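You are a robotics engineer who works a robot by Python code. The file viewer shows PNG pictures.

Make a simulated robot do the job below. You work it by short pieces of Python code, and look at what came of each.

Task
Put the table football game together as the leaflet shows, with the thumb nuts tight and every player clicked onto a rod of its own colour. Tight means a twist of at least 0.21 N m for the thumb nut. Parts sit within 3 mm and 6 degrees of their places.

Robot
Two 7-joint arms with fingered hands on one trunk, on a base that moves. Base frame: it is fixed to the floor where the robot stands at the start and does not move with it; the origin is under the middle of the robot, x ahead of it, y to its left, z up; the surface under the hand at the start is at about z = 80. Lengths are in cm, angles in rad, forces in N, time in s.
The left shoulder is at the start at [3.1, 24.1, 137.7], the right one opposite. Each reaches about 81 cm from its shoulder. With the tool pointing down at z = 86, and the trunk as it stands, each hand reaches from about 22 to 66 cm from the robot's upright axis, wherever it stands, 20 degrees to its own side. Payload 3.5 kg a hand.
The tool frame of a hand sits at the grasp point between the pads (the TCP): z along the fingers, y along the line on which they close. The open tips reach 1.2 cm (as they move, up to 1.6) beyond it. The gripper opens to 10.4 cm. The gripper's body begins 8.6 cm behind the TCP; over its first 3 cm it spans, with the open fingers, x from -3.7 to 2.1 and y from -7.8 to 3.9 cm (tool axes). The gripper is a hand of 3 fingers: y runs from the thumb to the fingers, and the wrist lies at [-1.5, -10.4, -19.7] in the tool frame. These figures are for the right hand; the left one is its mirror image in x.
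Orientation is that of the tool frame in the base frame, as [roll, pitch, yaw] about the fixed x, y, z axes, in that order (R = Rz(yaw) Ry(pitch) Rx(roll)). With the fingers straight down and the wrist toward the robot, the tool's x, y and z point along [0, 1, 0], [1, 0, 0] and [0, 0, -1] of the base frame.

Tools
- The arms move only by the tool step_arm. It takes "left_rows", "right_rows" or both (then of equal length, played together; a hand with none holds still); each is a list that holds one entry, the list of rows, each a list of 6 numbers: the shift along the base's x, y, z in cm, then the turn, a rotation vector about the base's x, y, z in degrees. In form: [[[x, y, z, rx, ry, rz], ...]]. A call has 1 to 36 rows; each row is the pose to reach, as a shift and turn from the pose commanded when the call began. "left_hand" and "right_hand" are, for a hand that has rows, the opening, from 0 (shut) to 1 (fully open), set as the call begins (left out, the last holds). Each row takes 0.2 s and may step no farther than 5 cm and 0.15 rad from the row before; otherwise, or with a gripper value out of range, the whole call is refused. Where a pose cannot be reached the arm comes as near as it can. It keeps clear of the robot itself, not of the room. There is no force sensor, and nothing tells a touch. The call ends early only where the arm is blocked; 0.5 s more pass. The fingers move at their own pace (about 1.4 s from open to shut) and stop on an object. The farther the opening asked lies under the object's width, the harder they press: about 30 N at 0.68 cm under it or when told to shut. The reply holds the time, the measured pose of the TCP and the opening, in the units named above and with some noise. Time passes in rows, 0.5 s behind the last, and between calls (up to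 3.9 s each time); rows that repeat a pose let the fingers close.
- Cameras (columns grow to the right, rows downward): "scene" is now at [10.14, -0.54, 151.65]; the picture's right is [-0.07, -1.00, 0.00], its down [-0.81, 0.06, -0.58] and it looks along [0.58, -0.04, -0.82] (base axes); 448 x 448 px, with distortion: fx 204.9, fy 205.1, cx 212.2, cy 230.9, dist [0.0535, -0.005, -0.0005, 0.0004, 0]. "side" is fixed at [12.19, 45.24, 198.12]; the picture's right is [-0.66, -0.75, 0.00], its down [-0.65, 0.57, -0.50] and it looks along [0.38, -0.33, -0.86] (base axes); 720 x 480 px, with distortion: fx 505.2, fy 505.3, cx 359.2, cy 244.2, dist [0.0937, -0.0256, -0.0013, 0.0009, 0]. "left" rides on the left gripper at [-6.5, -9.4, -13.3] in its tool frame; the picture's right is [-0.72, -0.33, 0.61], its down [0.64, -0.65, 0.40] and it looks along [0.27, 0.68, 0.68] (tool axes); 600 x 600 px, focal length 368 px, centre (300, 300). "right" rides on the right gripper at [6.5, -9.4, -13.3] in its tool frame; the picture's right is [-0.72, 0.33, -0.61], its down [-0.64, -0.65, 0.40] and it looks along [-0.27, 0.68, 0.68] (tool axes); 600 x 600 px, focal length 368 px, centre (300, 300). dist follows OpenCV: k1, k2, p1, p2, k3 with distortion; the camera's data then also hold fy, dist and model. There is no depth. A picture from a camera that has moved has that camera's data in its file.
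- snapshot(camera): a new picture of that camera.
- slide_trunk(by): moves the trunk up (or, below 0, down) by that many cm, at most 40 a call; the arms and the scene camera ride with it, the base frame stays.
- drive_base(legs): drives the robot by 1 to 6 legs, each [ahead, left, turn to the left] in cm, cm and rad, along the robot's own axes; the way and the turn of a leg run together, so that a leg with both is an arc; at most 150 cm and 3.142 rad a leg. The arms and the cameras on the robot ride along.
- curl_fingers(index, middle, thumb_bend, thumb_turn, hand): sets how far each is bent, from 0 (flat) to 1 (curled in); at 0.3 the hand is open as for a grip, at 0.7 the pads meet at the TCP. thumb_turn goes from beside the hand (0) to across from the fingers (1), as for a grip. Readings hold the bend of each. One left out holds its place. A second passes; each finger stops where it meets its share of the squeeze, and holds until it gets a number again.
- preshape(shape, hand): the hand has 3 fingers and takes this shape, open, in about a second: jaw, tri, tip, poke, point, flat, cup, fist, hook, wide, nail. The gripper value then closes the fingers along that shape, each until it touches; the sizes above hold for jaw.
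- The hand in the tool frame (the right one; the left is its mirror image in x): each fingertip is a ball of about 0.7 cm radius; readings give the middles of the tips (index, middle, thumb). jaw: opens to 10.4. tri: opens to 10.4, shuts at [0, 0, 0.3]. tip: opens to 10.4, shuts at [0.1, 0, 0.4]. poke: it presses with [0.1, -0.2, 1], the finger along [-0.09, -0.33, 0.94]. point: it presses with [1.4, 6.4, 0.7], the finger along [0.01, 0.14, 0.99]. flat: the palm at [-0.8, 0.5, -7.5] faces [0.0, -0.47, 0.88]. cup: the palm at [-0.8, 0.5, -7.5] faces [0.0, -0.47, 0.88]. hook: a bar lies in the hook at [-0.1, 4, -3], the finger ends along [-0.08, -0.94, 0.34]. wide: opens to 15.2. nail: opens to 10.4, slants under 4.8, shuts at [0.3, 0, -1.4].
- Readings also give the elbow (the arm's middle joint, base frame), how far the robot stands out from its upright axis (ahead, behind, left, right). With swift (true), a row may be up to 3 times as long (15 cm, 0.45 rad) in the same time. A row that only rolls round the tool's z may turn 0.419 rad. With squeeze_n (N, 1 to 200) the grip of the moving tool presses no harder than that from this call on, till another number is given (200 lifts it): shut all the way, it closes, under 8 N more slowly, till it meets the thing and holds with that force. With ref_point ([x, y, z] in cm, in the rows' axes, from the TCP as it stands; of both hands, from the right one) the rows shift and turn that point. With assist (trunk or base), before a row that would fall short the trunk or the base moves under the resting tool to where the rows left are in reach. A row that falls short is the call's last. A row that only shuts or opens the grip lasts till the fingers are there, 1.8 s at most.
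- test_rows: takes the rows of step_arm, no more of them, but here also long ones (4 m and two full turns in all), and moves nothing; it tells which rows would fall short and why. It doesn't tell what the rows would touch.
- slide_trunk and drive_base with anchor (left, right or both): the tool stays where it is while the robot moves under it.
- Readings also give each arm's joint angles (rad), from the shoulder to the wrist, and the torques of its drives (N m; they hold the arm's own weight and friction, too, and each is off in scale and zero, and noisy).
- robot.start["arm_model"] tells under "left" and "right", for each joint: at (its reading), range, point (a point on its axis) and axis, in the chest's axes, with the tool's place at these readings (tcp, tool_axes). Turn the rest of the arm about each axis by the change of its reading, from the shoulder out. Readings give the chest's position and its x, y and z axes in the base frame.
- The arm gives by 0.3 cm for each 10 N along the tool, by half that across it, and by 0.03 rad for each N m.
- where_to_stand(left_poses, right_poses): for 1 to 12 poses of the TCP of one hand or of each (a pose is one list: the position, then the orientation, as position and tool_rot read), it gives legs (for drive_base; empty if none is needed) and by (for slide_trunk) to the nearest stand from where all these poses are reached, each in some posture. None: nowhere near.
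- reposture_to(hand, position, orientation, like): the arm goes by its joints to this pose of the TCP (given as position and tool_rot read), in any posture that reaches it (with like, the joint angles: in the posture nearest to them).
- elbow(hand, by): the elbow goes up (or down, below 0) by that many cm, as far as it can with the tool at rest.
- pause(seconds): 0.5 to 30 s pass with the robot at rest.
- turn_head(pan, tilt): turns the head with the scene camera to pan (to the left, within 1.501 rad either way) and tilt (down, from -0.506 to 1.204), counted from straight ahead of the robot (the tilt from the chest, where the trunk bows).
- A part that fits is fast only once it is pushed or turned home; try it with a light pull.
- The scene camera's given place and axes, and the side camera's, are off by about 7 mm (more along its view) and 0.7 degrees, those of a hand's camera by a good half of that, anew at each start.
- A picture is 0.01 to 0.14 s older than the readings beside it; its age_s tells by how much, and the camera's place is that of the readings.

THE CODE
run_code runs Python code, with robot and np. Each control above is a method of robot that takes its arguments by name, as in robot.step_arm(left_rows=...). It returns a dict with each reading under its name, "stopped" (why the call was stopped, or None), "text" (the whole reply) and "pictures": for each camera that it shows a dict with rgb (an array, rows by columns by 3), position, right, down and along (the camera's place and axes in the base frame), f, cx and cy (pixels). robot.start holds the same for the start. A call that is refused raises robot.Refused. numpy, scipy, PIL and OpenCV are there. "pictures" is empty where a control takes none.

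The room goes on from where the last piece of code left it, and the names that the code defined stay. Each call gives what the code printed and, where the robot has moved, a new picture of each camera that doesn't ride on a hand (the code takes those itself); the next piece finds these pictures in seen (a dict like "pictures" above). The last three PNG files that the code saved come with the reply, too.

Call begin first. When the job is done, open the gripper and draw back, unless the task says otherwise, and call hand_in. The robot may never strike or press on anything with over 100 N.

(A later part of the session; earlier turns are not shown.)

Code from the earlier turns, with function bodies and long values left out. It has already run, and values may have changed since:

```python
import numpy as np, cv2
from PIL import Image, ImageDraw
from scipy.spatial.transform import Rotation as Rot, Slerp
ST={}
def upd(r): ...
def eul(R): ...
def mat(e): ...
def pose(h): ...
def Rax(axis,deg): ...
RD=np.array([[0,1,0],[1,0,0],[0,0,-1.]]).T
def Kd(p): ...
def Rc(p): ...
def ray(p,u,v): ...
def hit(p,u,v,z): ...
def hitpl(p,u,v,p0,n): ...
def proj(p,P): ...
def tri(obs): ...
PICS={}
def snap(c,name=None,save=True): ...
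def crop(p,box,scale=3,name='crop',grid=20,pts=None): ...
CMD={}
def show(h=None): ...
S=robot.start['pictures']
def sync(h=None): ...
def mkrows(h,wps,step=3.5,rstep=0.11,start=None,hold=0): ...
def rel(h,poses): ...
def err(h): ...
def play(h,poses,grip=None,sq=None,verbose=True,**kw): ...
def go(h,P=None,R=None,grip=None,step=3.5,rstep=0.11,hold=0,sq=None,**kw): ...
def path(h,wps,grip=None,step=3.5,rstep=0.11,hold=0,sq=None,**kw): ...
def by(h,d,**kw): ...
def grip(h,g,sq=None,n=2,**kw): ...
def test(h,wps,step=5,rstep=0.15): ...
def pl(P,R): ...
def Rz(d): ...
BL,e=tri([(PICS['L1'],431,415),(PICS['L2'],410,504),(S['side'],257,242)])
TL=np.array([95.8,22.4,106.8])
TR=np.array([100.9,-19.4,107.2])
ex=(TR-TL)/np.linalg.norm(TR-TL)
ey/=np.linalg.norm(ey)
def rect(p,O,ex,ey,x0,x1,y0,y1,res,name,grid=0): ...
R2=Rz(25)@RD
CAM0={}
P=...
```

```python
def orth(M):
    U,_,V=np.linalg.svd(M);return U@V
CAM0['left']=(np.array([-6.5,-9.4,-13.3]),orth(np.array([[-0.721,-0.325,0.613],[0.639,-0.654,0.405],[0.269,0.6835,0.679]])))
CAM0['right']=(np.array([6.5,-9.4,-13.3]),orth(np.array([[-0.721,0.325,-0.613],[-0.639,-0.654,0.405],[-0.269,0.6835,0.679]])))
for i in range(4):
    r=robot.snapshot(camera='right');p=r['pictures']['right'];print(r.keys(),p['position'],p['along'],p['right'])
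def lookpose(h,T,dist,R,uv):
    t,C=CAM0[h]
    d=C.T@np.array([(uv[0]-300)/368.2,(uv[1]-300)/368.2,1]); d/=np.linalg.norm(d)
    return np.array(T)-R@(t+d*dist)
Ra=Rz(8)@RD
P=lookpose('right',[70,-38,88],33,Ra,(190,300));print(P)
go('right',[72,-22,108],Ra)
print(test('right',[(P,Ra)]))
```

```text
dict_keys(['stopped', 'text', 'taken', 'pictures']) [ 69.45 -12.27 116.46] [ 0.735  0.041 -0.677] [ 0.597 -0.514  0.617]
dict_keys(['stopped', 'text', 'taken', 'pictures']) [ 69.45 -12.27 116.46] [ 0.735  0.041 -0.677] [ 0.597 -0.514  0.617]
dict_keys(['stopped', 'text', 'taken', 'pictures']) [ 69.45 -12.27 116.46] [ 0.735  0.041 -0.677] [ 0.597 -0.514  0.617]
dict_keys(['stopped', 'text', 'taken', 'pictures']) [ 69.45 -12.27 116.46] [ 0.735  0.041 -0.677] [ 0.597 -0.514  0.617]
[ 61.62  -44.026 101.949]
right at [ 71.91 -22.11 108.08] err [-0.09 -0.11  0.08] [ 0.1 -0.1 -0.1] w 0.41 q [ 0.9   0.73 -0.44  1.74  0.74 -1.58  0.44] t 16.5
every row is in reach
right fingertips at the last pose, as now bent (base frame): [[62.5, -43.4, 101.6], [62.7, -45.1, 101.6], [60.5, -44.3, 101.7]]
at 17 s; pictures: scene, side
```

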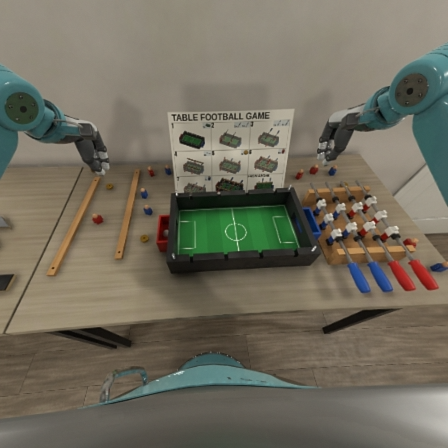

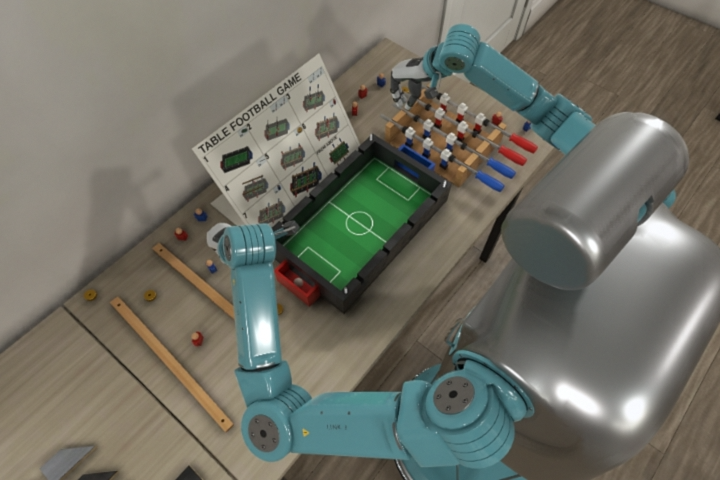

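```python
def snap(c,name=None,save=True):
    r=robot.snapshot(camera=c); p=r['pictures'][c]
    p['state']=dict(ST); p['cmd']=dict(CMD); p['cam']=c
    name=name or c
    PICS[name]=p
    if save: Image.fromarray(p['rgb']).save(f'{name}.png')
    return p
def chk(p):
    h=p['cam'];P=np.array(p['state'][h+'_position']);R=mat(p['state'][h+'_tool_rot'])
    print('rd ',R.T@(p['position']-P),(Rc(p)@R).ravel())
    P,R=p['cmd'][h]
    print('cmd',R.T@(p['position']-P),(Rc(p)@R).ravel())
chk(snap('right','R2',False))
go('right',[62,-44,103],Ra)
chk(snap('right','R3'))
Rb=Rz(60)@RD
P=lookpose('right',[72,-38,88],30,Rb,(210,260));print(P)
print(test('right',[(P,Rb)]))
```

```text
rd  [  6.433  -9.475 -13.349] [-0.72   0.328 -0.612 -0.642 -0.651  0.406 -0.265  0.685  0.679]
cmd [  6.337  -9.591 -13.42 ] [-0.721  0.326 -0.612 -0.64  -0.651  0.408 -0.266  0.686  0.678]
right at [ 61.86 -44.09 103.  ] err [-0.14 -0.09  0.  ] [ 0.2 -0.2  0. ] w 0.41 q [-0.08  1.14  0.4   1.78  1.17 -1.22  0.04] t 18.7
rd  [  6.471  -9.234 -13.484] [-0.72   0.327 -0.612 -0.64  -0.653  0.404 -0.268  0.683  0.68 ]
cmd [  6.355  -9.437 -13.47 ] [-0.721  0.326 -0.611 -0.64  -0.652  0.408 -0.266  0.685  0.678]
[ 71.96  -49.709  97.436]
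right hand would fall short: row 6, 7 (row 6: the arm is stretched; short by 0.5 cm and 0.035 rad; the last pose is in reach with the trunk moved by -15.0 cm; with assist the robot looks for a place from which the rows are in reach)
right fingertips at the last pose, as now bent (base frame): [[71.9, -48.6, 97.1], [73.4, -49.5, 97.1], [71.4, -50.7, 97.2]]
at 19 s; pictures: scene, side, R3.png
```

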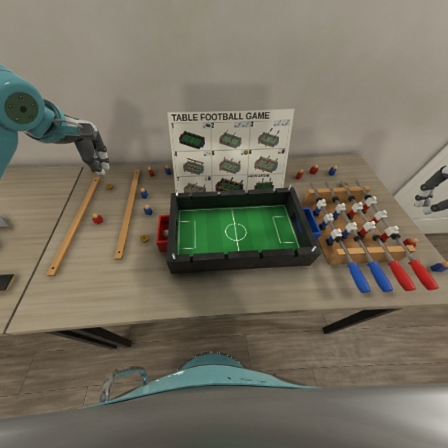

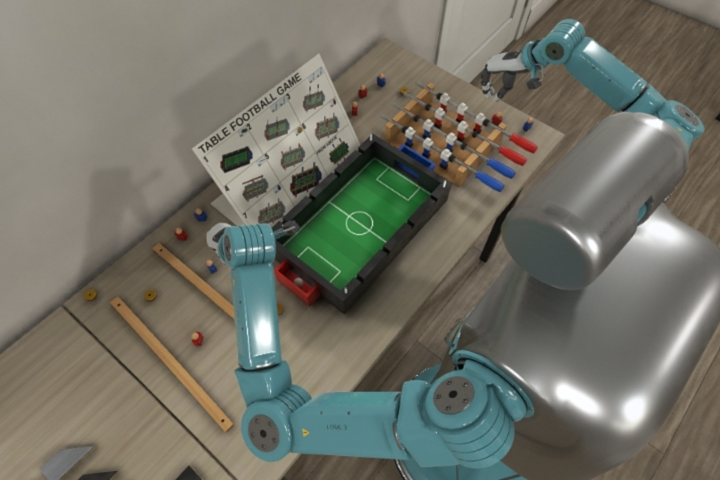

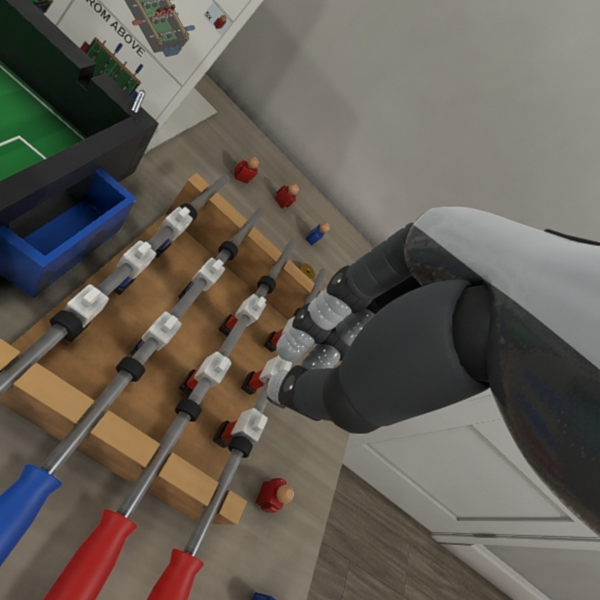

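```python
crop(PICS['R3'],(40,140,340,520),3,'a')
for i in range(6):
    r=upd(robot.pause(seconds=0.5)); p=snap('right','tmp',False)
    print(ST['right_position'],ST['right_tool_rot'],p['position'],p['along'].round(4),ST['robot x, y, heading'],ST['right_joint angles'])
```

```text
[61.85, -44.09, 103.0] [3.14, -0.001, 1.709] [ 51.76 -38.98 116.38] [ 0.716 -0.17  -0.677] [12.25, 1.09, 0.14] [-0.075, 1.145, 0.396, 1.785, 1.166, -1.216, 0.042]
[61.85, -44.09, 103.01] [3.14, -0.001, 1.709] [ 51.76 -38.98 116.39] [ 0.716 -0.17  -0.677] [12.25, 1.09, 0.14] [-0.075, 1.145, 0.396, 1.785, 1.166, -1.216, 0.044]
[61.85, -44.09, 103.01] [3.14, -0.001, 1.709] [ 51.76 -38.98 116.39] [ 0.716 -0.17  -0.677] [12.25, 1.09, 0.14] [-0.075, 1.145, 0.396, 1.785, 1.166, -1.216, 0.044]
[61.85, -44.09, 103.01] [3.14, -0.001, 1.709] [ 51.76 -38.98 116.38] [ 0.716 -0.17  -0.677] [12.25, 1.09, 0.14] [-0.075, 1.145, 0.396, 1.785, 1.166, -1.216, 0.044]
[61.85, -44.09, 103.01] [3.14, -0.001, 1.709] [ 51.76 -38.98 116.38] [ 0.716 -0.17  -0.677] [12.25, 1.09, 0.14] [-0.075, 1.145, 0.396, 1.785, 1.166, -1.216, 0.044]
[61.85, -44.09, 103.01] [3.14, -0.001, 1.709] [ 51.76 -38.98 116.38] [ 0.716 -0.17  -0.677] [12.25, 1.09, 0.14] [-0.075, 1.145, 0.396, 1.785, 1.166, -1.216, 0.044]
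at 22 s; pictures: scene, side, a.png
```

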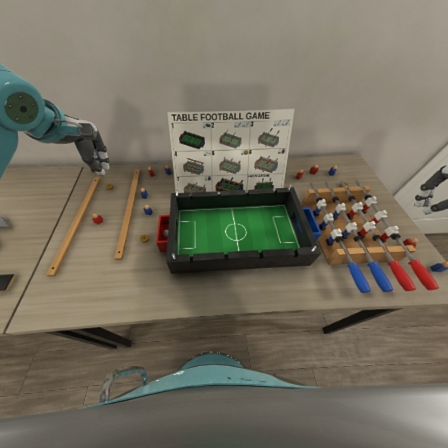

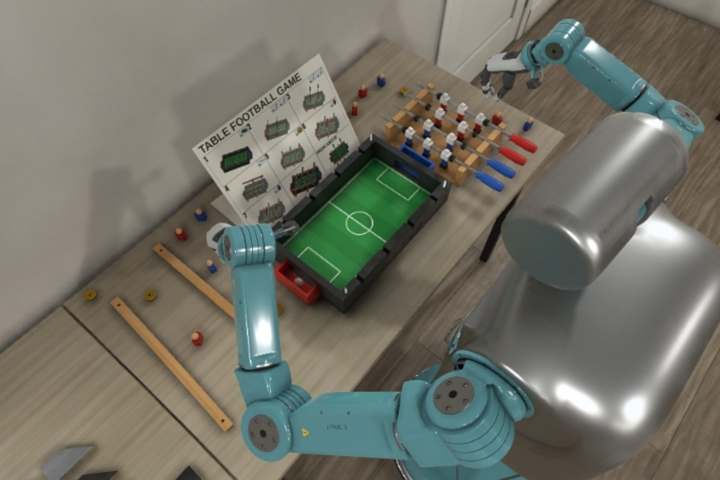

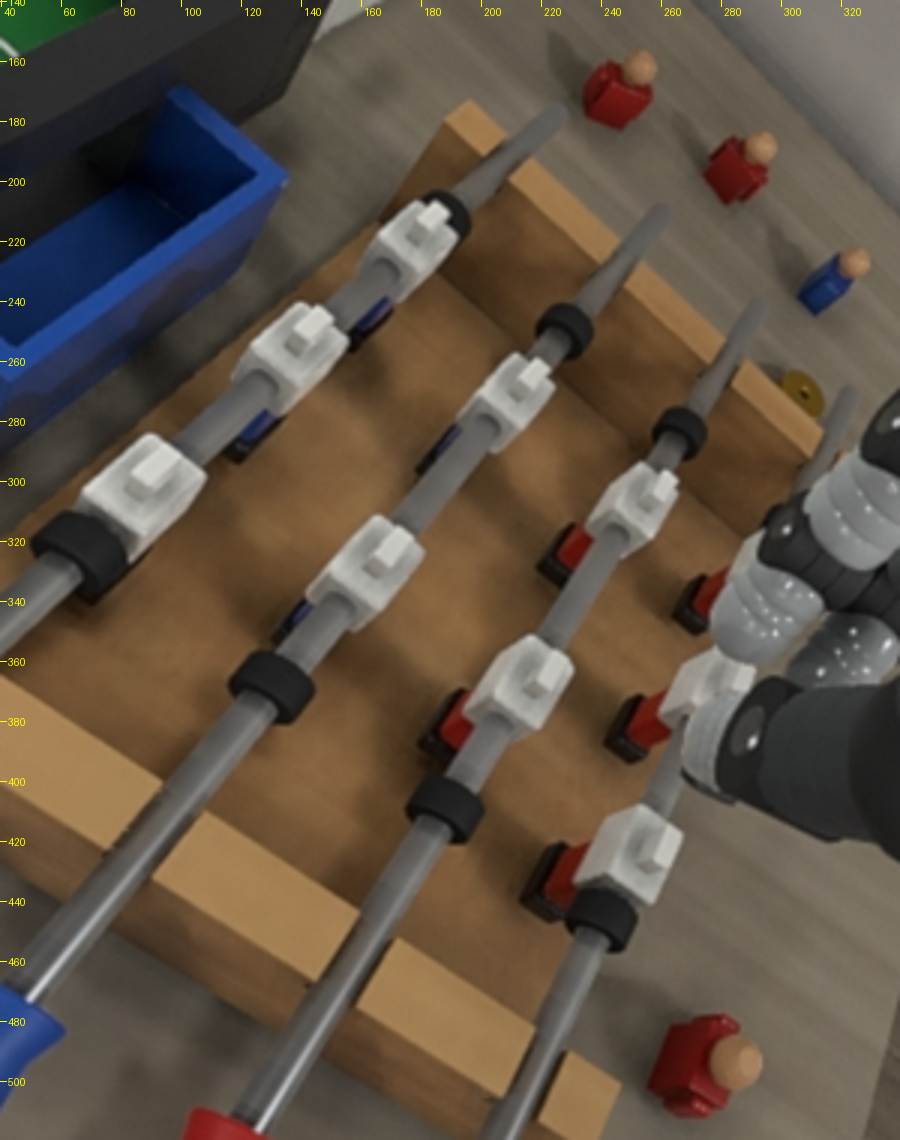

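```python
print(seen['scene']['position'],[hit(seen['scene'],212,352,z) for z in (0,30,50,80)])
Rl=Rz(-85)@RD
print(test('left',[([48,32,108],Rl)]))
```

```text
[ 24.16   2.54 141.46] [array([36.839,  3.582,  0.   ]), array([34.15 ,  3.361, 30.   ]), array([32.357,  3.214, 50.   ]), array([29.669,  2.993, 80.   ])]
every row is in reach
left fingertips at the last pose, as now bent (base frame): [[47.4, 31.0, 107.6], [49.1, 31.1, 107.6], [47.8, 33.1, 107.7]]
at 22 s; pictures: scene, side
```

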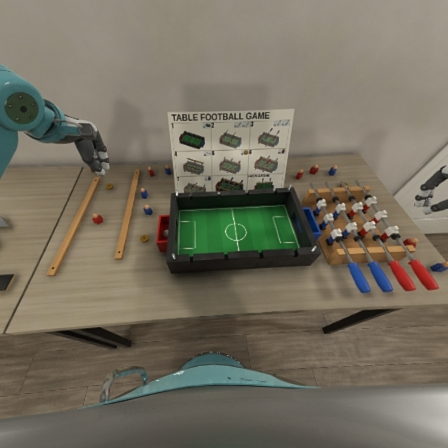

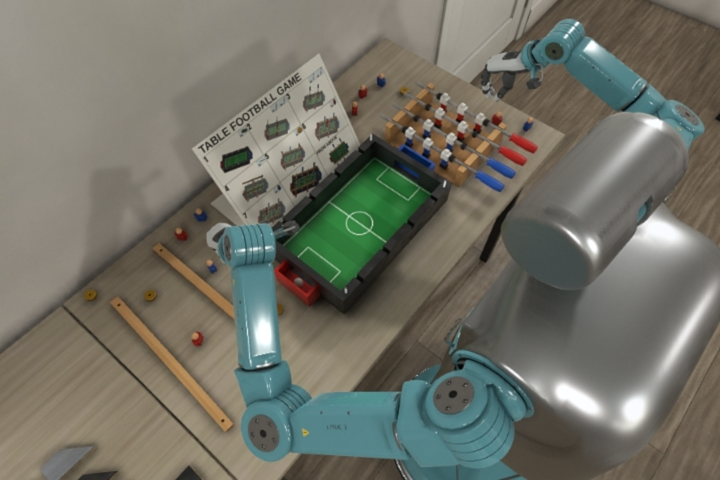

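```python
go('left',[48,32,108],Rl)
snap('left','L3');
```

```text
left at [ 47.92  32.05 108.13] err [-0.08  0.05  0.13] [-0.3  0.1  0.1] w 0.68 q [ 0.82  0.89 -0.41  1.87  1.74 -1.72 -0.86] t 25.2
at 25 s; pictures: scene, side, L3.png
```

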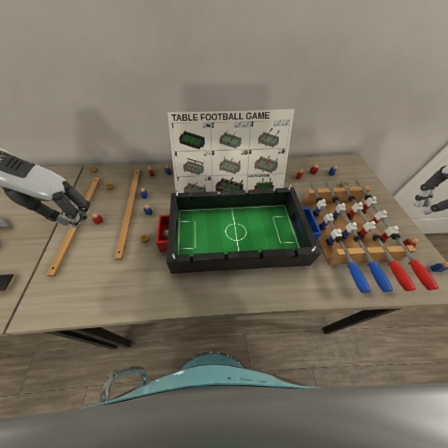

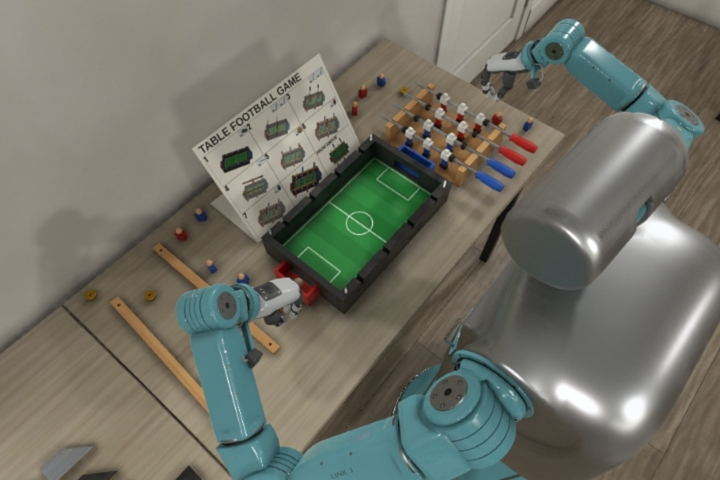

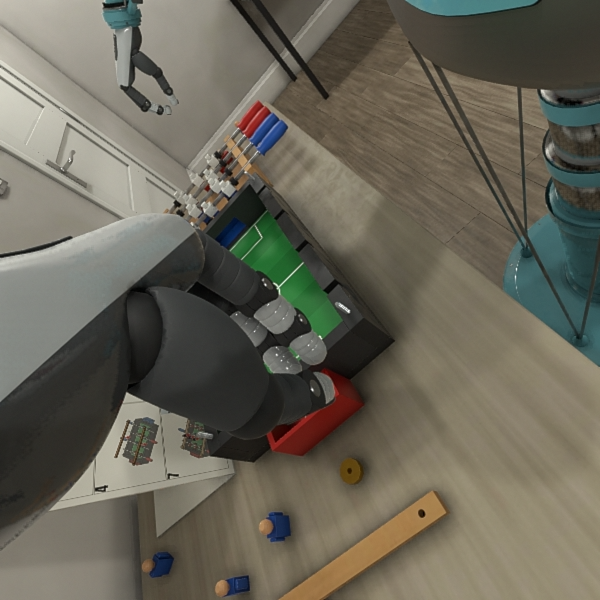

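```python
go('left',[56,32,108],Rz(8)@RD)
go('right',[60,-32,108],Rz(8)@RD)
r=upd(robot.drive_base(legs=[[4,0,0]])); sync(); print(ST['robot x, y, heading'],r['stopped'],ST['time'])
def reach(h,wps):
    return 'every row is in reach' in test(h,wps)
def TR_(yaw,pitch=0,roll=0):
    # yaw about world z (deg, 0 = wrist toward -x); pitch>0 tilts the fingers toward tool +y; roll about tool y
    return Rz(yaw)@RD@Rax([1,0,0],-pitch)@Rax([0,1,0],roll)
print(TR_(0,20)[:,2])
views=[]
for yaw,pit,rol,T,d,uv in [(20,0,0,[75,0,88],40,(200,220)),(60,0,0,[70,0,86],38,(200,220)),(90,0,0,[68,0,85],36,(220,200)),(45,-20,0,[66,-3,85],34,(200,220)),(30,-25,-20,[66,-3,85],36,(220,220)),(-10,0,0,[76,-8,88],36,(180,220)),(30,15,20,[80,0,90],40,(200,240)),(120,-10,0,[66,0,85],36,(260,180))]:
    R=TR_(yaw,pit,rol);P=lookpose('right',T,d,R,uv);print(yaw,P,reach('right',[(P,R)]));views.append((P,R))
```

```text
left at [ 55.99  32.09 108.08] err [-0.01  0.09  0.08] [-0.2  0.1  0.1] w 0.68 q [ 0.85  0.77 -0.55  2.14  0.73 -1.75  0.78] t 28.9
right at [ 59.97 -31.99 108.05] err [-0.03  0.01  0.05] [ 0.  -0.  -0.1] w 0.41 q [ 0.18  1.26  0.11  2.16  1.08 -1.36  0.54] t 30.2
[15.56, 1.66, 0.139] None 31.4
[ 0.342  0.    -0.94 ]
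20 [ 60.733 -14.745 103.305] True
60 [ 69.138 -19.198  99.875] True
90 [ 76.578 -17.472  95.566] True
45 [ 65.265 -15.904 100.232] True
30 [ 59.407 -10.26  104.189] True
-10 [ 59.768 -15.301 101.195] True
30 [ 69.027 -21.145  97.869] True
120 [ 81.296 -12.299  95.926] False
at 31 s; pictures: scene, side
```

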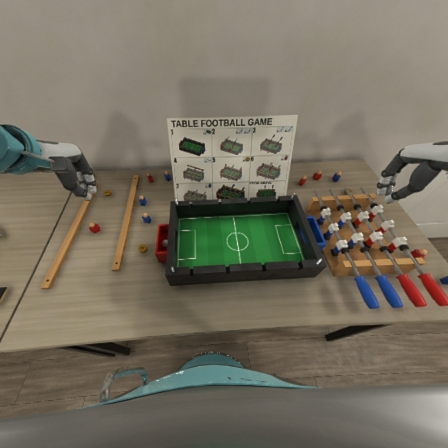

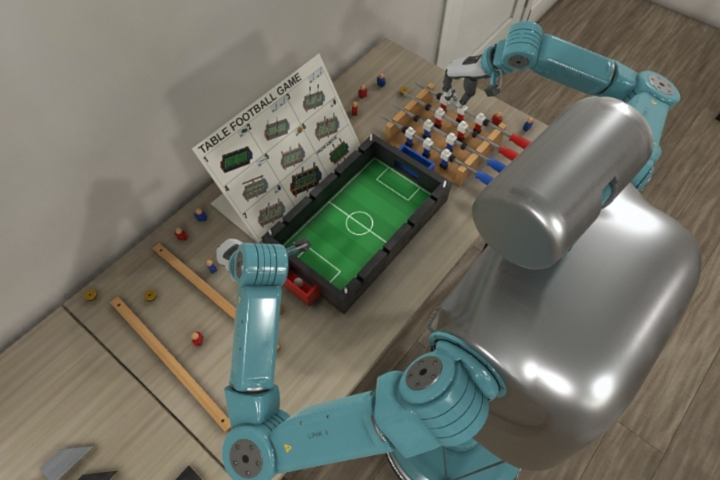

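```python
def sheet(names,name='sheet',cols=3,sz=450):
    rows=(len(names)+cols-1)//cols
    im=Image.new('RGB',(cols*sz,rows*sz))
    for i,n in enumerate(names):
        a=PICS[n]['rgb'] if isinstance(n,str) else n
        im.paste(Image.fromarray(a).resize((sz,sz),Image.LANCZOS),((i%cols)*sz,(i//cols)*sz))
    im.save(name+'.png')
def settle(t=0.5): upd(robot.pause(seconds=t))
k=0
for i in [0,5,4,3,6,1,2]:
    P,R=views[i];P=P.copy();P[2]=max(P[2],99.5)
    if reach('right',[(P,R)]):
        go('right',P,R,hold=1); snap('right',f'cR{k}',False);k+=1
go('right',[62,-32,108],TR_(30))
nR=k;k=0
for yaw,pit,rol,T,d,uv in [(-5,0,0,[75,-2,88],40,(400,220)),(25,0,0,[76,6,88],36,(420,220)),(-15,-25,20,[66,0,85],36,(380,220)),(-30,-20,0,[66,0,85],34,(400,220)),(-15,15,-20,[80,0,90],40,(400,240)),(-45,0,0,[70,-2,86],38,(400,220)),(-75,0,0,[66,0,85],36,(380,200))]:
    R=TR_(yaw,pit,rol);P=lookpose('left',T,d,R,uv);P[2]=max(P[2],99.5)
    if reach('left',[(P,R)]):
        go('left',P,R,hold=1); snap('left',f'cL{k}',False);k+=1
nL=k
go('left',[60,32,108],TR_(0))
sheet([f'cR{i}' for i in range(nR)],'a',4,400);sheet([f'cL{i}' for i in range(nL)],'b',4,400)
```

```text
right at [ 60.52 -14.97 103.51] err [-0.21 -0.23  0.2 ] [-0.1 -0.1  0.1] w 0.41 q [ 0.58  0.88 -0.48  2.35  0.75 -1.58  0.69] t 32.9
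right at [ 59.62 -15.52 101.18] err [-0.15 -0.22 -0.02] [ 0.1 -0.2  0.2] w 0.41 q [ 0.56  0.72 -0.6   2.39  0.37 -1.93  1.13] t 34.4
right at [ 59.27 -10.43 104.22] err [-0.14 -0.17  0.03] [0.  0.2 0.2] w 0.41 q [ 1.31  0.64 -1.22  2.06  1.02 -1.9   0.68] t 36.8
right at [ 65.04 -16.11 100.41] err [-0.23 -0.21  0.18] [0.3 0.1 0. ] w 0.41 q [ 1.17  0.9  -1.1   1.81  1.26 -1.42  0.17] t 38.1
right at [ 68.85 -21.39  99.49] err [-0.18 -0.24 -0.01] [-0.1 -0.1 -0. ] w 0.41 q [ 0.67  1.27 -0.84  1.76  1.79 -0.52 -0.22] t 39.9
right at [ 69.14 -19.61  99.95] err [ 0.   -0.41  0.07] [-0.2 -0.   0.4] w 0.41 q [ 1.    1.07 -0.96  1.69  1.55 -1.04 -0.45] t 41.5
right at [ 76.52 -17.8   99.64] err [-0.06 -0.33  0.14] [ 0.3  0.2 -0. ] w 0.41 q [ 1.26  0.62 -0.97  0.85  1.72 -1.46 -1.32] t 43.1
right at [ 61.68 -32.21 108.23] err [-0.32 -0.21  0.23] [ 0.3 -0.2  0.1] w 0.41 q [ 0.92  1.69 -0.89  2.08  1.6  -0.84  0.04] t 45.5
left at [ 57.27   8.33 103.52] err [-0.13 -0.22  0.21] [ 0.2 -0.3 -0. ] w 0.68 q [ 0.93  0.22 -1.02  2.1   0.38 -1.88  0.98] t 47.7
left at [ 58.22   8.7  101.32] err [-0.21 -0.15  0.12] [ 0.2 -0.  -0. ] w 0.68 q [ 1.18  0.17 -1.35  1.93  0.5  -2.02  1.7 ] t 49.0
left at [ 57.49   5.15 104.43] err [-0.26 -0.16  0.24] [ 0.   0.2 -0.4] w 0.68 q [ 1.55 -0.01 -1.51  1.53  1.13 -1.78  0.9 ] t 51.1
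left at [ 61.79  12.24 100.54] err [-0.16 -0.03  0.31] [-0.1 -0.2  0. ] w 0.68 q [ 1.4   0.36 -1.4   1.61  1.18 -1.4   0.56] t 52.6
left at [63.68 17.45 99.63] err [-0.25 -0.13  0.13] [ 0.1 -0.2 -0.1] w 0.68 q [ 0.99  0.84 -1.2   1.97  0.74 -0.69  0.89] t 54.6
left at [63.88 16.46 99.98] err [-0.32  0.14  0.1 ] [ 0.2 -0.3 -0.3] w 0.68 q [ 1.35  0.65 -1.43  1.76  1.2  -0.94  0.2 ] t 56.3
left at [69.61 19.09 99.47] err [-0.15 -0.01 -0.03] [-0.4  0.3 -0.4] w 0.68 q [ 1.35  0.44 -1.3   1.12  1.78 -1.15 -0.92] t 57.7
left at [ 59.69  31.94 108.2 ] err [-0.31 -0.06  0.2 ] [ 0.1 -0.3 -0.2] w 0.68 q [ 1.46  1.07 -1.34  2.14  1.   -1.28  0.96] t 60.8
at 61 s; pictures: scene, side, a.png, b.png
```

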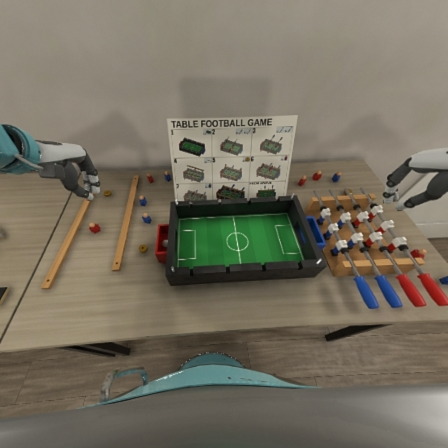

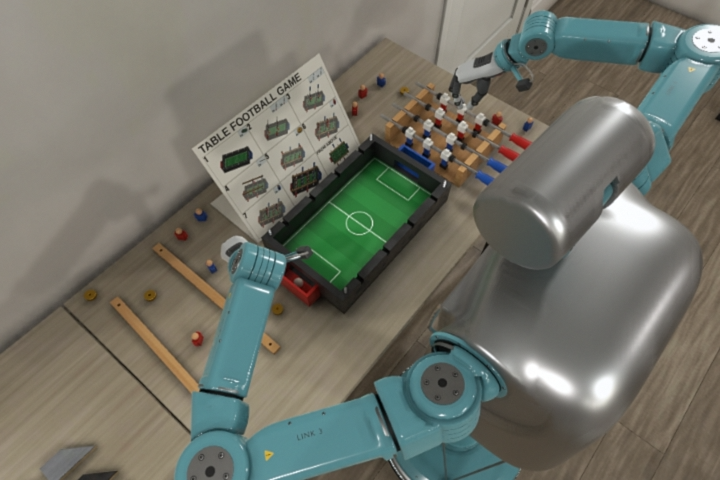

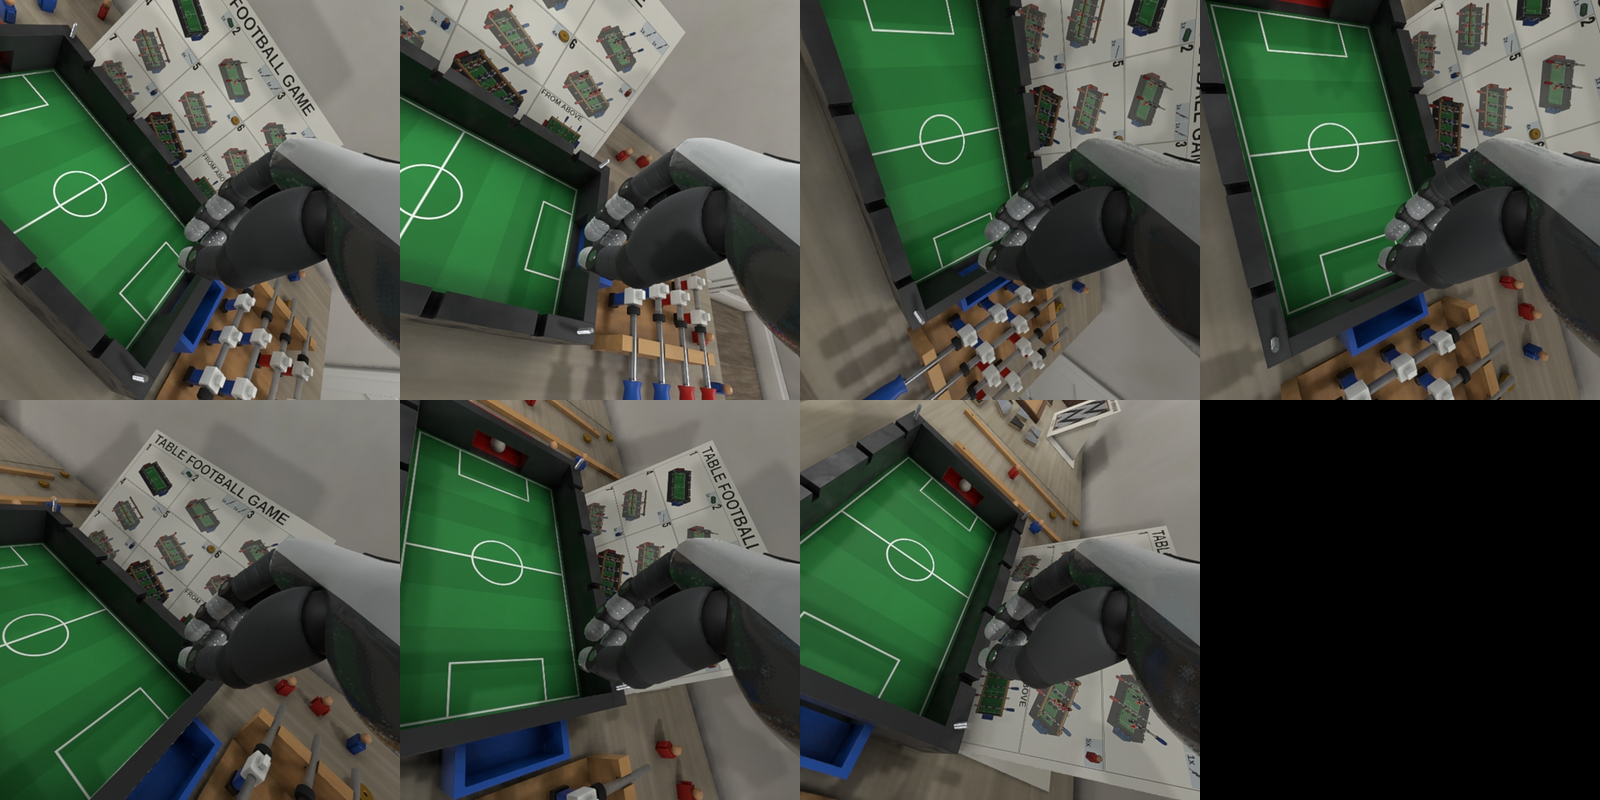

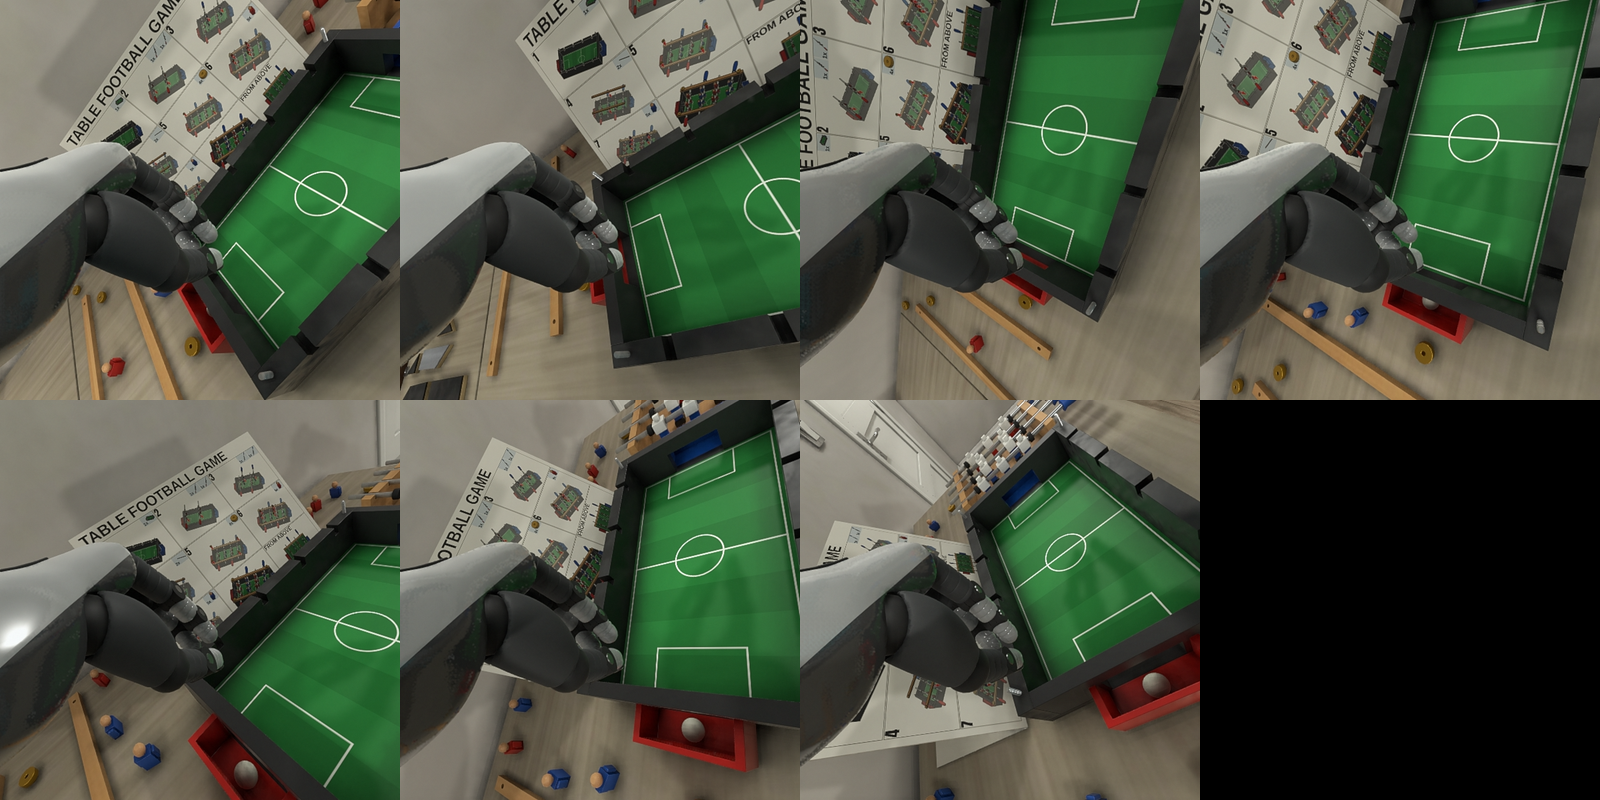

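```python
names=[f'cR{i}' for i in range(7)]+[f'cL{i}' for i in range(7)]
th=np.radians(8.8); O=np.array([66.0,-2.4,83.2])
bx=np.array([np.cos(th),np.sin(th),0]);by_=np.array([-np.sin(th),np.cos(th),0])
ims=[rect(PICS[n],O,-by_,-bx,-22,22,-14,14,12,None) for n in names]
W=Image.new('RGB',(528*3,336*5))
for i,a in enumerate(ims): W.paste(Image.fromarray(a),((i%3)*528,(i//3)*336))
W.save('a.png')
```

```text
at 61 s; pictures: a.png
```

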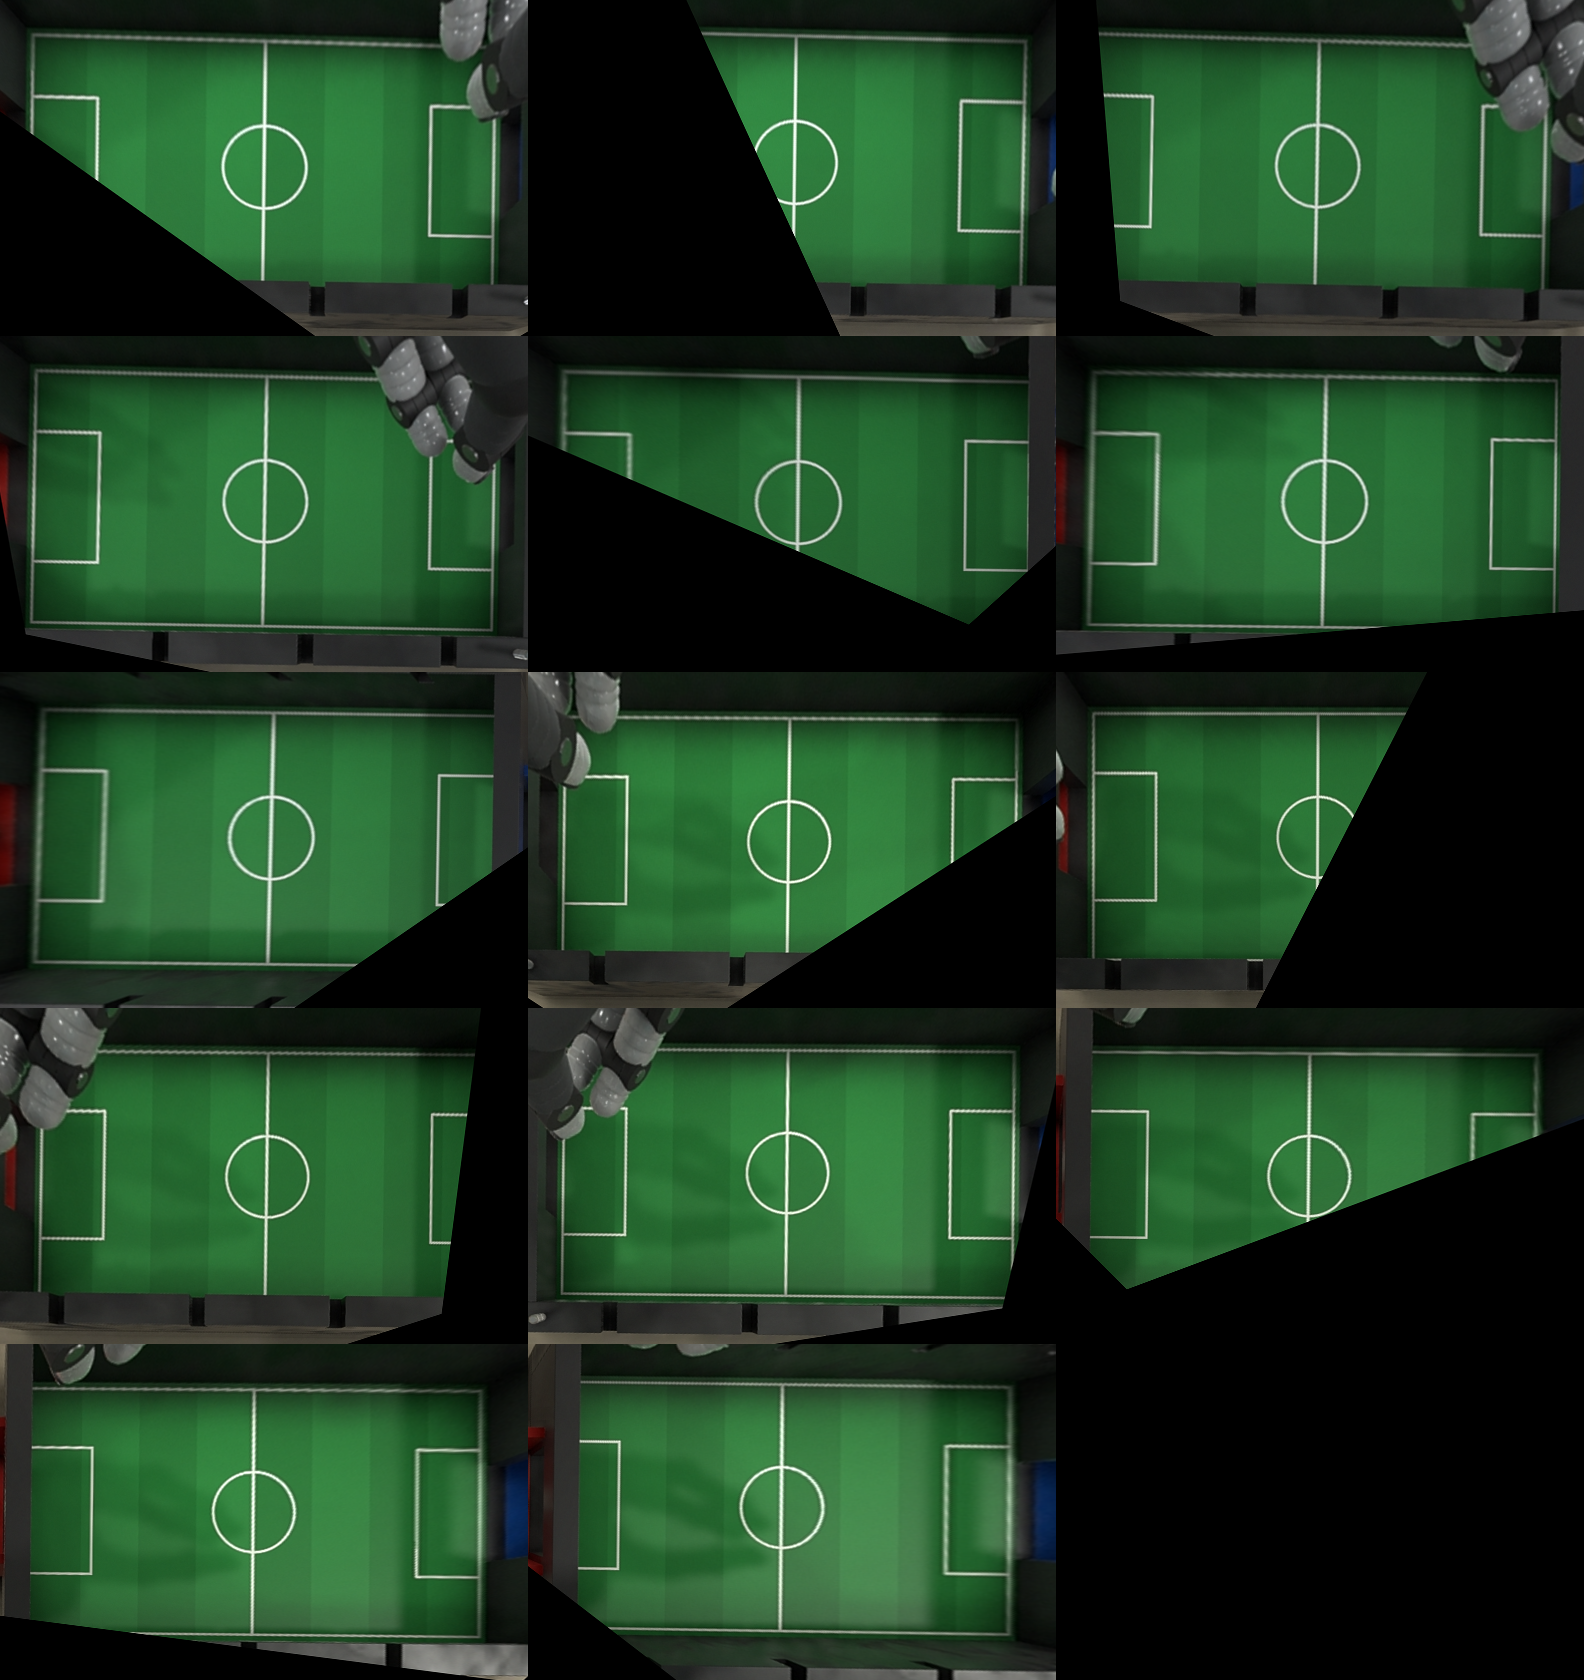

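```python
from scipy.optimize import least_squares
from scipy.ndimage import map_coordinates
HE={'left':np.zeros(6),'right':np.zeros(6)}
def cor(p,he=None):
    """picture with the mount correction applied (camera-frame rotvec, shift)"""
    if 'raw' in p: p=p['raw']
    he=HE.get(p.get('cam'),np.zeros(6)) if he is None else he
    C=Rc(p); C2=Rot.from_rotvec(he[:3]).as_matrix().T@C
    q=dict(p); q['position']=np.array(p['position'])+C.T@he[3:6]
    q['right'],q['down'],q['along']=C2; q['raw']=p
    return q
def boxaxes(th): return np.array([np.cos(th),np.sin(th),0]),np.array([-np.sin(th),np.cos(th),0])
def pitch_samples(g):
    a,b,r,c,d=g; out=[]
    for s in (1,-1):
        for y in np.arange(-18,18.1,1.0):
            if abs(y)>0.9: out.append((0,s,[s*a,y],[1,0]))
        for x in np.arange(-9,9.1,1.0):
            if abs(abs(x)-d)>0.9: out.append((1,s,[x,s*b],[0,1]))
        for x in np.arange(-4.5,4.6,0.75): out.append((3,s,[x,s*c],[0,1]))
        for t in (1,-1):
            for y in np.arange(14.7,18.2,0.7): out.append((4,s,[s*d,t*y],[1,0]))
    for x in np.arange(-9.5,9.6,0.5):
        if abs(abs(x)-r)>0.7: out.append((5,1,[x,0],[0,1]))
    for an in np.radians(np.arange(0,360,10)):
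        if abs(np.sin(an))>0.4: out.append((2,1,[r*np.cos(an),r*np.sin(an)],[np.cos(an),np.sin(an)]))
    return out
def find_lines(p,O,th,g,w=0.9):
    bx,by=boxaxes(th); res=[]; im=p['rgb'].astype(float)
    ts=np.linspace(-w,w,61)
    for k,s,c,n in pitch_samples(g):
        P=O+np.outer(c[0]+ts*n[0],bx)+np.outer(c[1]+ts*n[1],by)
        uv=proj(p,P)
        if uv.min()<2 or uv.max()>597: continue
        R_,G_,B_=[map_coordinates(im[...,i],[uv[:,1],uv[:,0]],order=1) for i in range(3)]
        wv=(R_+B_)/2; i=wv.argmax()
        m=int(0.27/(ts[1]-ts[0]))
        if i<m or i>60-m: continue
        ok=all(G_[j]>1.35*wv[j] and G_[j]>25 for j in ((i-m,i+m) if k>1 else ((i-m,) if s>0 else (i+m,))))
        base=max(wv[i-m],wv[i+m])
        if not ok or wv[i]-base<35: continue
        ww=np.clip(wv[i-m:i+m+1]-(base+0.3*(wv[i]-base)),0,None)
        u=(uv[i-m:i+m+1]*ww[:,None]).sum(0)/ww.sum()
        res.append((k,s,u[0],u[1]))
    return np.array(res)
def backp(p,uv,O,n):
    d=np.c_[(uv[:,0]-p['cx'])/p['f'],(uv[:,1]-p['cy'])/p['f'],np.ones(len(uv))]@Rc(p)
    t=((O-p['position'])@n)/(d@n)
    return p['position']+d*t[:,None],t
def line_res(p,L,O,th,g):
    if len(L)==0: return np.zeros(0)
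    P,t=backp(p,L[:,2:4],O,np.array([0,0,1.])); bx,by=boxaxes(th)
    X=(P-O)@bx;Y=(P-O)@by;k=L[:,0];s=L[:,1];a,b,r,c,d=g
    e=np.select([k==0,k==1,k==2,k==3,k==4,k==5],[X-s*a,Y-s*b,np.hypot(X,Y)-r,Y-s*c,X-s*d,Y])
    return e*368/t*0.8
g=np.array([10.3,19.1,3.45,13.75,5.35]); th=np.radians(8.1);O=np.array([66.0,-2.4,83.2])
for it in range(3):
    LN={n:find_lines(cor(PICS[n]),O,th,g,0.9 if it==0 else 0.5) for n in names}
    def f(x):
        out=[line_res(cor(PICS[n],x[0:6] if n[1]=='R' else x[6:12]),LN[n],x[12:15],x[15],x[16:21]) for n in names]
        return np.concatenate(out+[x[0:3]/0.01,x[3:6]/0.5,x[6:9]/0.01,x[9:12]/0.5])
    s=least_squares(f,np.r_[HE['right'],HE['left'],O,th,g],loss='soft_l1',f_scale=0.5,x_scale='jac')
    x=s.x;HE['right']=x[:6];HE['left']=x[6:12];O=x[12:15];th=x[15];g=x[16:21]
    print(HE,O,np.degrees(th),g,np.std(s.fun),np.median(abs(s.fun)))
for n in names: e=line_res(cor(PICS[n]),LN[n],O,th,g);print(n,len(e),np.sqrt(np.mean(e**2)).round(2))
```

```text
{'left': array([-0.006, -0.008,  0.002,  0.424, -0.167, -0.472]), 'right': array([-0.003,  0.004, -0.015, -0.377,  0.302,  0.081])} [66.378 -2.522 81.757] 8.428886459188178 [10.789 19.727  3.546 14.232  5.562] 0.7243786395119653 0.4842620429533746
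{'left': array([-0.006, -0.004,  0.   ,  0.255, -0.154, -0.439]), 'right': array([-0.002,  0.005, -0.016, -0.384,  0.295,  0.102])} [66.376 -2.543 81.782] 8.454235080960977 [10.782 19.696  3.543 14.219  5.56 ] 0.6939626504292247 0.507261675251973
{'left': array([-0.006, -0.003, -0.   ,  0.236, -0.186, -0.432]), 'right': array([-0.002,  0.004, -0.016, -0.379,  0.304,  0.114])} [66.375 -2.549 81.786] 8.473897552833451 [10.778 19.689  3.542 14.215  5.557] 0.6796412831356169 0.49982119101666583
cR0 143 0.45
cR1 103 0.63
cR2 143 0.39
cR3 187 0.62
cR4 118 0.47
cR5 168 0.84
cR6 160 0.37
cL0 142 0.42
cL1 68 0.97
cL2 139 0.89
cL3 189 0.97
cL4 115 0.53
cL5 175 0.95
cL6 168 0.53
at 61 s; pictures: none, as the robot has not moved
```

```python
# leaflet features
lnames=names+['L1','L2','R1']
for n in ['L1','L2']: PICS[n]['cam']='left'
PICS['R1']['cam']='right'
def handmask(c):
    m=np.full((600,600),255,np.uint8)
    poly=np.array([[600,225],[540,222],[440,198],[405,212],[320,268],[272,315],[258,395],[290,425],[360,445],[420,425],[480,405],[520,490],[600,560]])
    if c=='left': poly=np.c_[599-poly[:,0],poly[:,1]]; poly[:,1]+=3
    cv2.fillPoly(m,[poly.astype(np.int32)],0); m=cv2.erode(m,np.ones((15,15)))
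    return m
TLx=np.array([96.3,22.3,105.6]); 
sift=cv2.SIFT_create(contrastThreshold=0.02)
RES=18
feat={}
for n in lnames:
    p=cor(PICS[n]); a=rect(p,TL,ex,ey,-1,43,-1,31,RES,None)
    q=dict(p);q['rgb']=handmask(p['cam']); m=rect(q,TL,ex,ey,-1,43,-1,31,RES,None); m=cv2.erode((m>200).astype(np.uint8),np.ones((15,15)))
    gr=cv2.GaussianBlur(cv2.cvtColor(a,cv2.COLOR_RGB2GRAY),(0,0),1.0)
    feat[n]=(gr,m,sift.detectAndCompute(gr,m))
def to_ref(n,ref):
    (k1,d1),(k2,d2)=feat[n][2],feat[ref][2]
    ms=cv2.BFMatcher().knnMatch(d1,d2,k=2)
    good=[m for m,m2 in ms if m.distance<0.8*m2.distance and np.hypot(*np.subtract(k1[m.queryIdx].pt,k2[m.trainIdx].pt))<50]
    if len(good)<12: return None,0
    H,inl=cv2.findHomography(np.float32([k1[m.queryIdx].pt for m in good]),np.float32([k2[m.trainIdx].pt for m in good]),cv2.RANSAC,2.0)
    return H,inl.sum()
ref='cR0'
tracks={}
refs=['cR0','cL0']
for ri,ref in enumerate(refs):
    G,M,_=feat[ref]
    Mk=M.copy();Mk[int(25*RES):]=0;Mk[:int(2*RES)]=0;Mk[:,:int(2.5*RES)]=0;Mk[:,int(41.5*RES):]=0
    pts=cv2.goodFeaturesToTrack(G,45,0.05,25,mask=Mk,blockSize=9).reshape(-1,2).round().astype(int)
    for n in lnames:
        H,ni=(np.eye(3),99) if n==ref else to_ref(n,ref)
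        if ni<12: print(n,'skip');continue
        Wp=cv2.warpPerspective(feat[n][0],H,G.shape[::-1],flags=cv2.INTER_CUBIC);Wm=cv2.warpPerspective(feat[n][1],H,G.shape[::-1])
        for j,(u,v) in enumerate(pts):
            hs=14;sr=4
            if not Wm[v,u] or v<hs+sr or u<hs+sr or u>G.shape[1]-hs-sr-1: continue
            c=cv2.matchTemplate(Wp[v-hs-sr:v+hs+sr+1,u-hs-sr:u+hs+sr+1],G[v-hs:v+hs+1,u-hs:u+hs+1],cv2.TM_CCOEFF_NORMED)
            iy,ix=np.unravel_index(c.argmax(),c.shape)
            if c.max()<0.9 or iy in(0,2*sr) or ix in(0,2*sr): continue
            dx=0.5*(c[iy,ix-1]-c[iy,ix+1])/(c[iy,ix-1]-2*c[iy,ix]+c[iy,ix+1]);dy=0.5*(c[iy-1,ix]-c[iy+1,ix])/(c[iy-1,ix]-2*c[iy,ix]+c[iy+1,ix])
            w=np.linalg.inv(H)@[u+ix-sr+dx,v+iy-sr+dy,1];w=w[:2]/w[2]
            P=TL+ex*(w[0]/RES-1)+ey*(w[1]/RES-1)
            tracks.setdefault((ri,j),{})[n]=proj(cor(PICS[n]),P)[0]
tracks={k:v for k,v in tracks.items() if len(v)>=5}
print(len(tracks),{n:sum(n in v for v in tracks.values()) for n in lnames})
```

```text
cR6 skip
cL6 skip
88 {'cR0': 76, 'cR1': 32, 'cR2': 30, 'cR3': 29, 'cR4': 73, 'cR5': 38, 'cR6': 4, 'cL0': 82, 'cL1': 38, 'cL2': 44, 'cL3': 37, 'cL4': 78, 'cL5': 47, 'cL6': 3, 'L1': 72, 'L2': 69, 'R1': 72}
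at 61 s; pictures: none, as the robot has not moved
```

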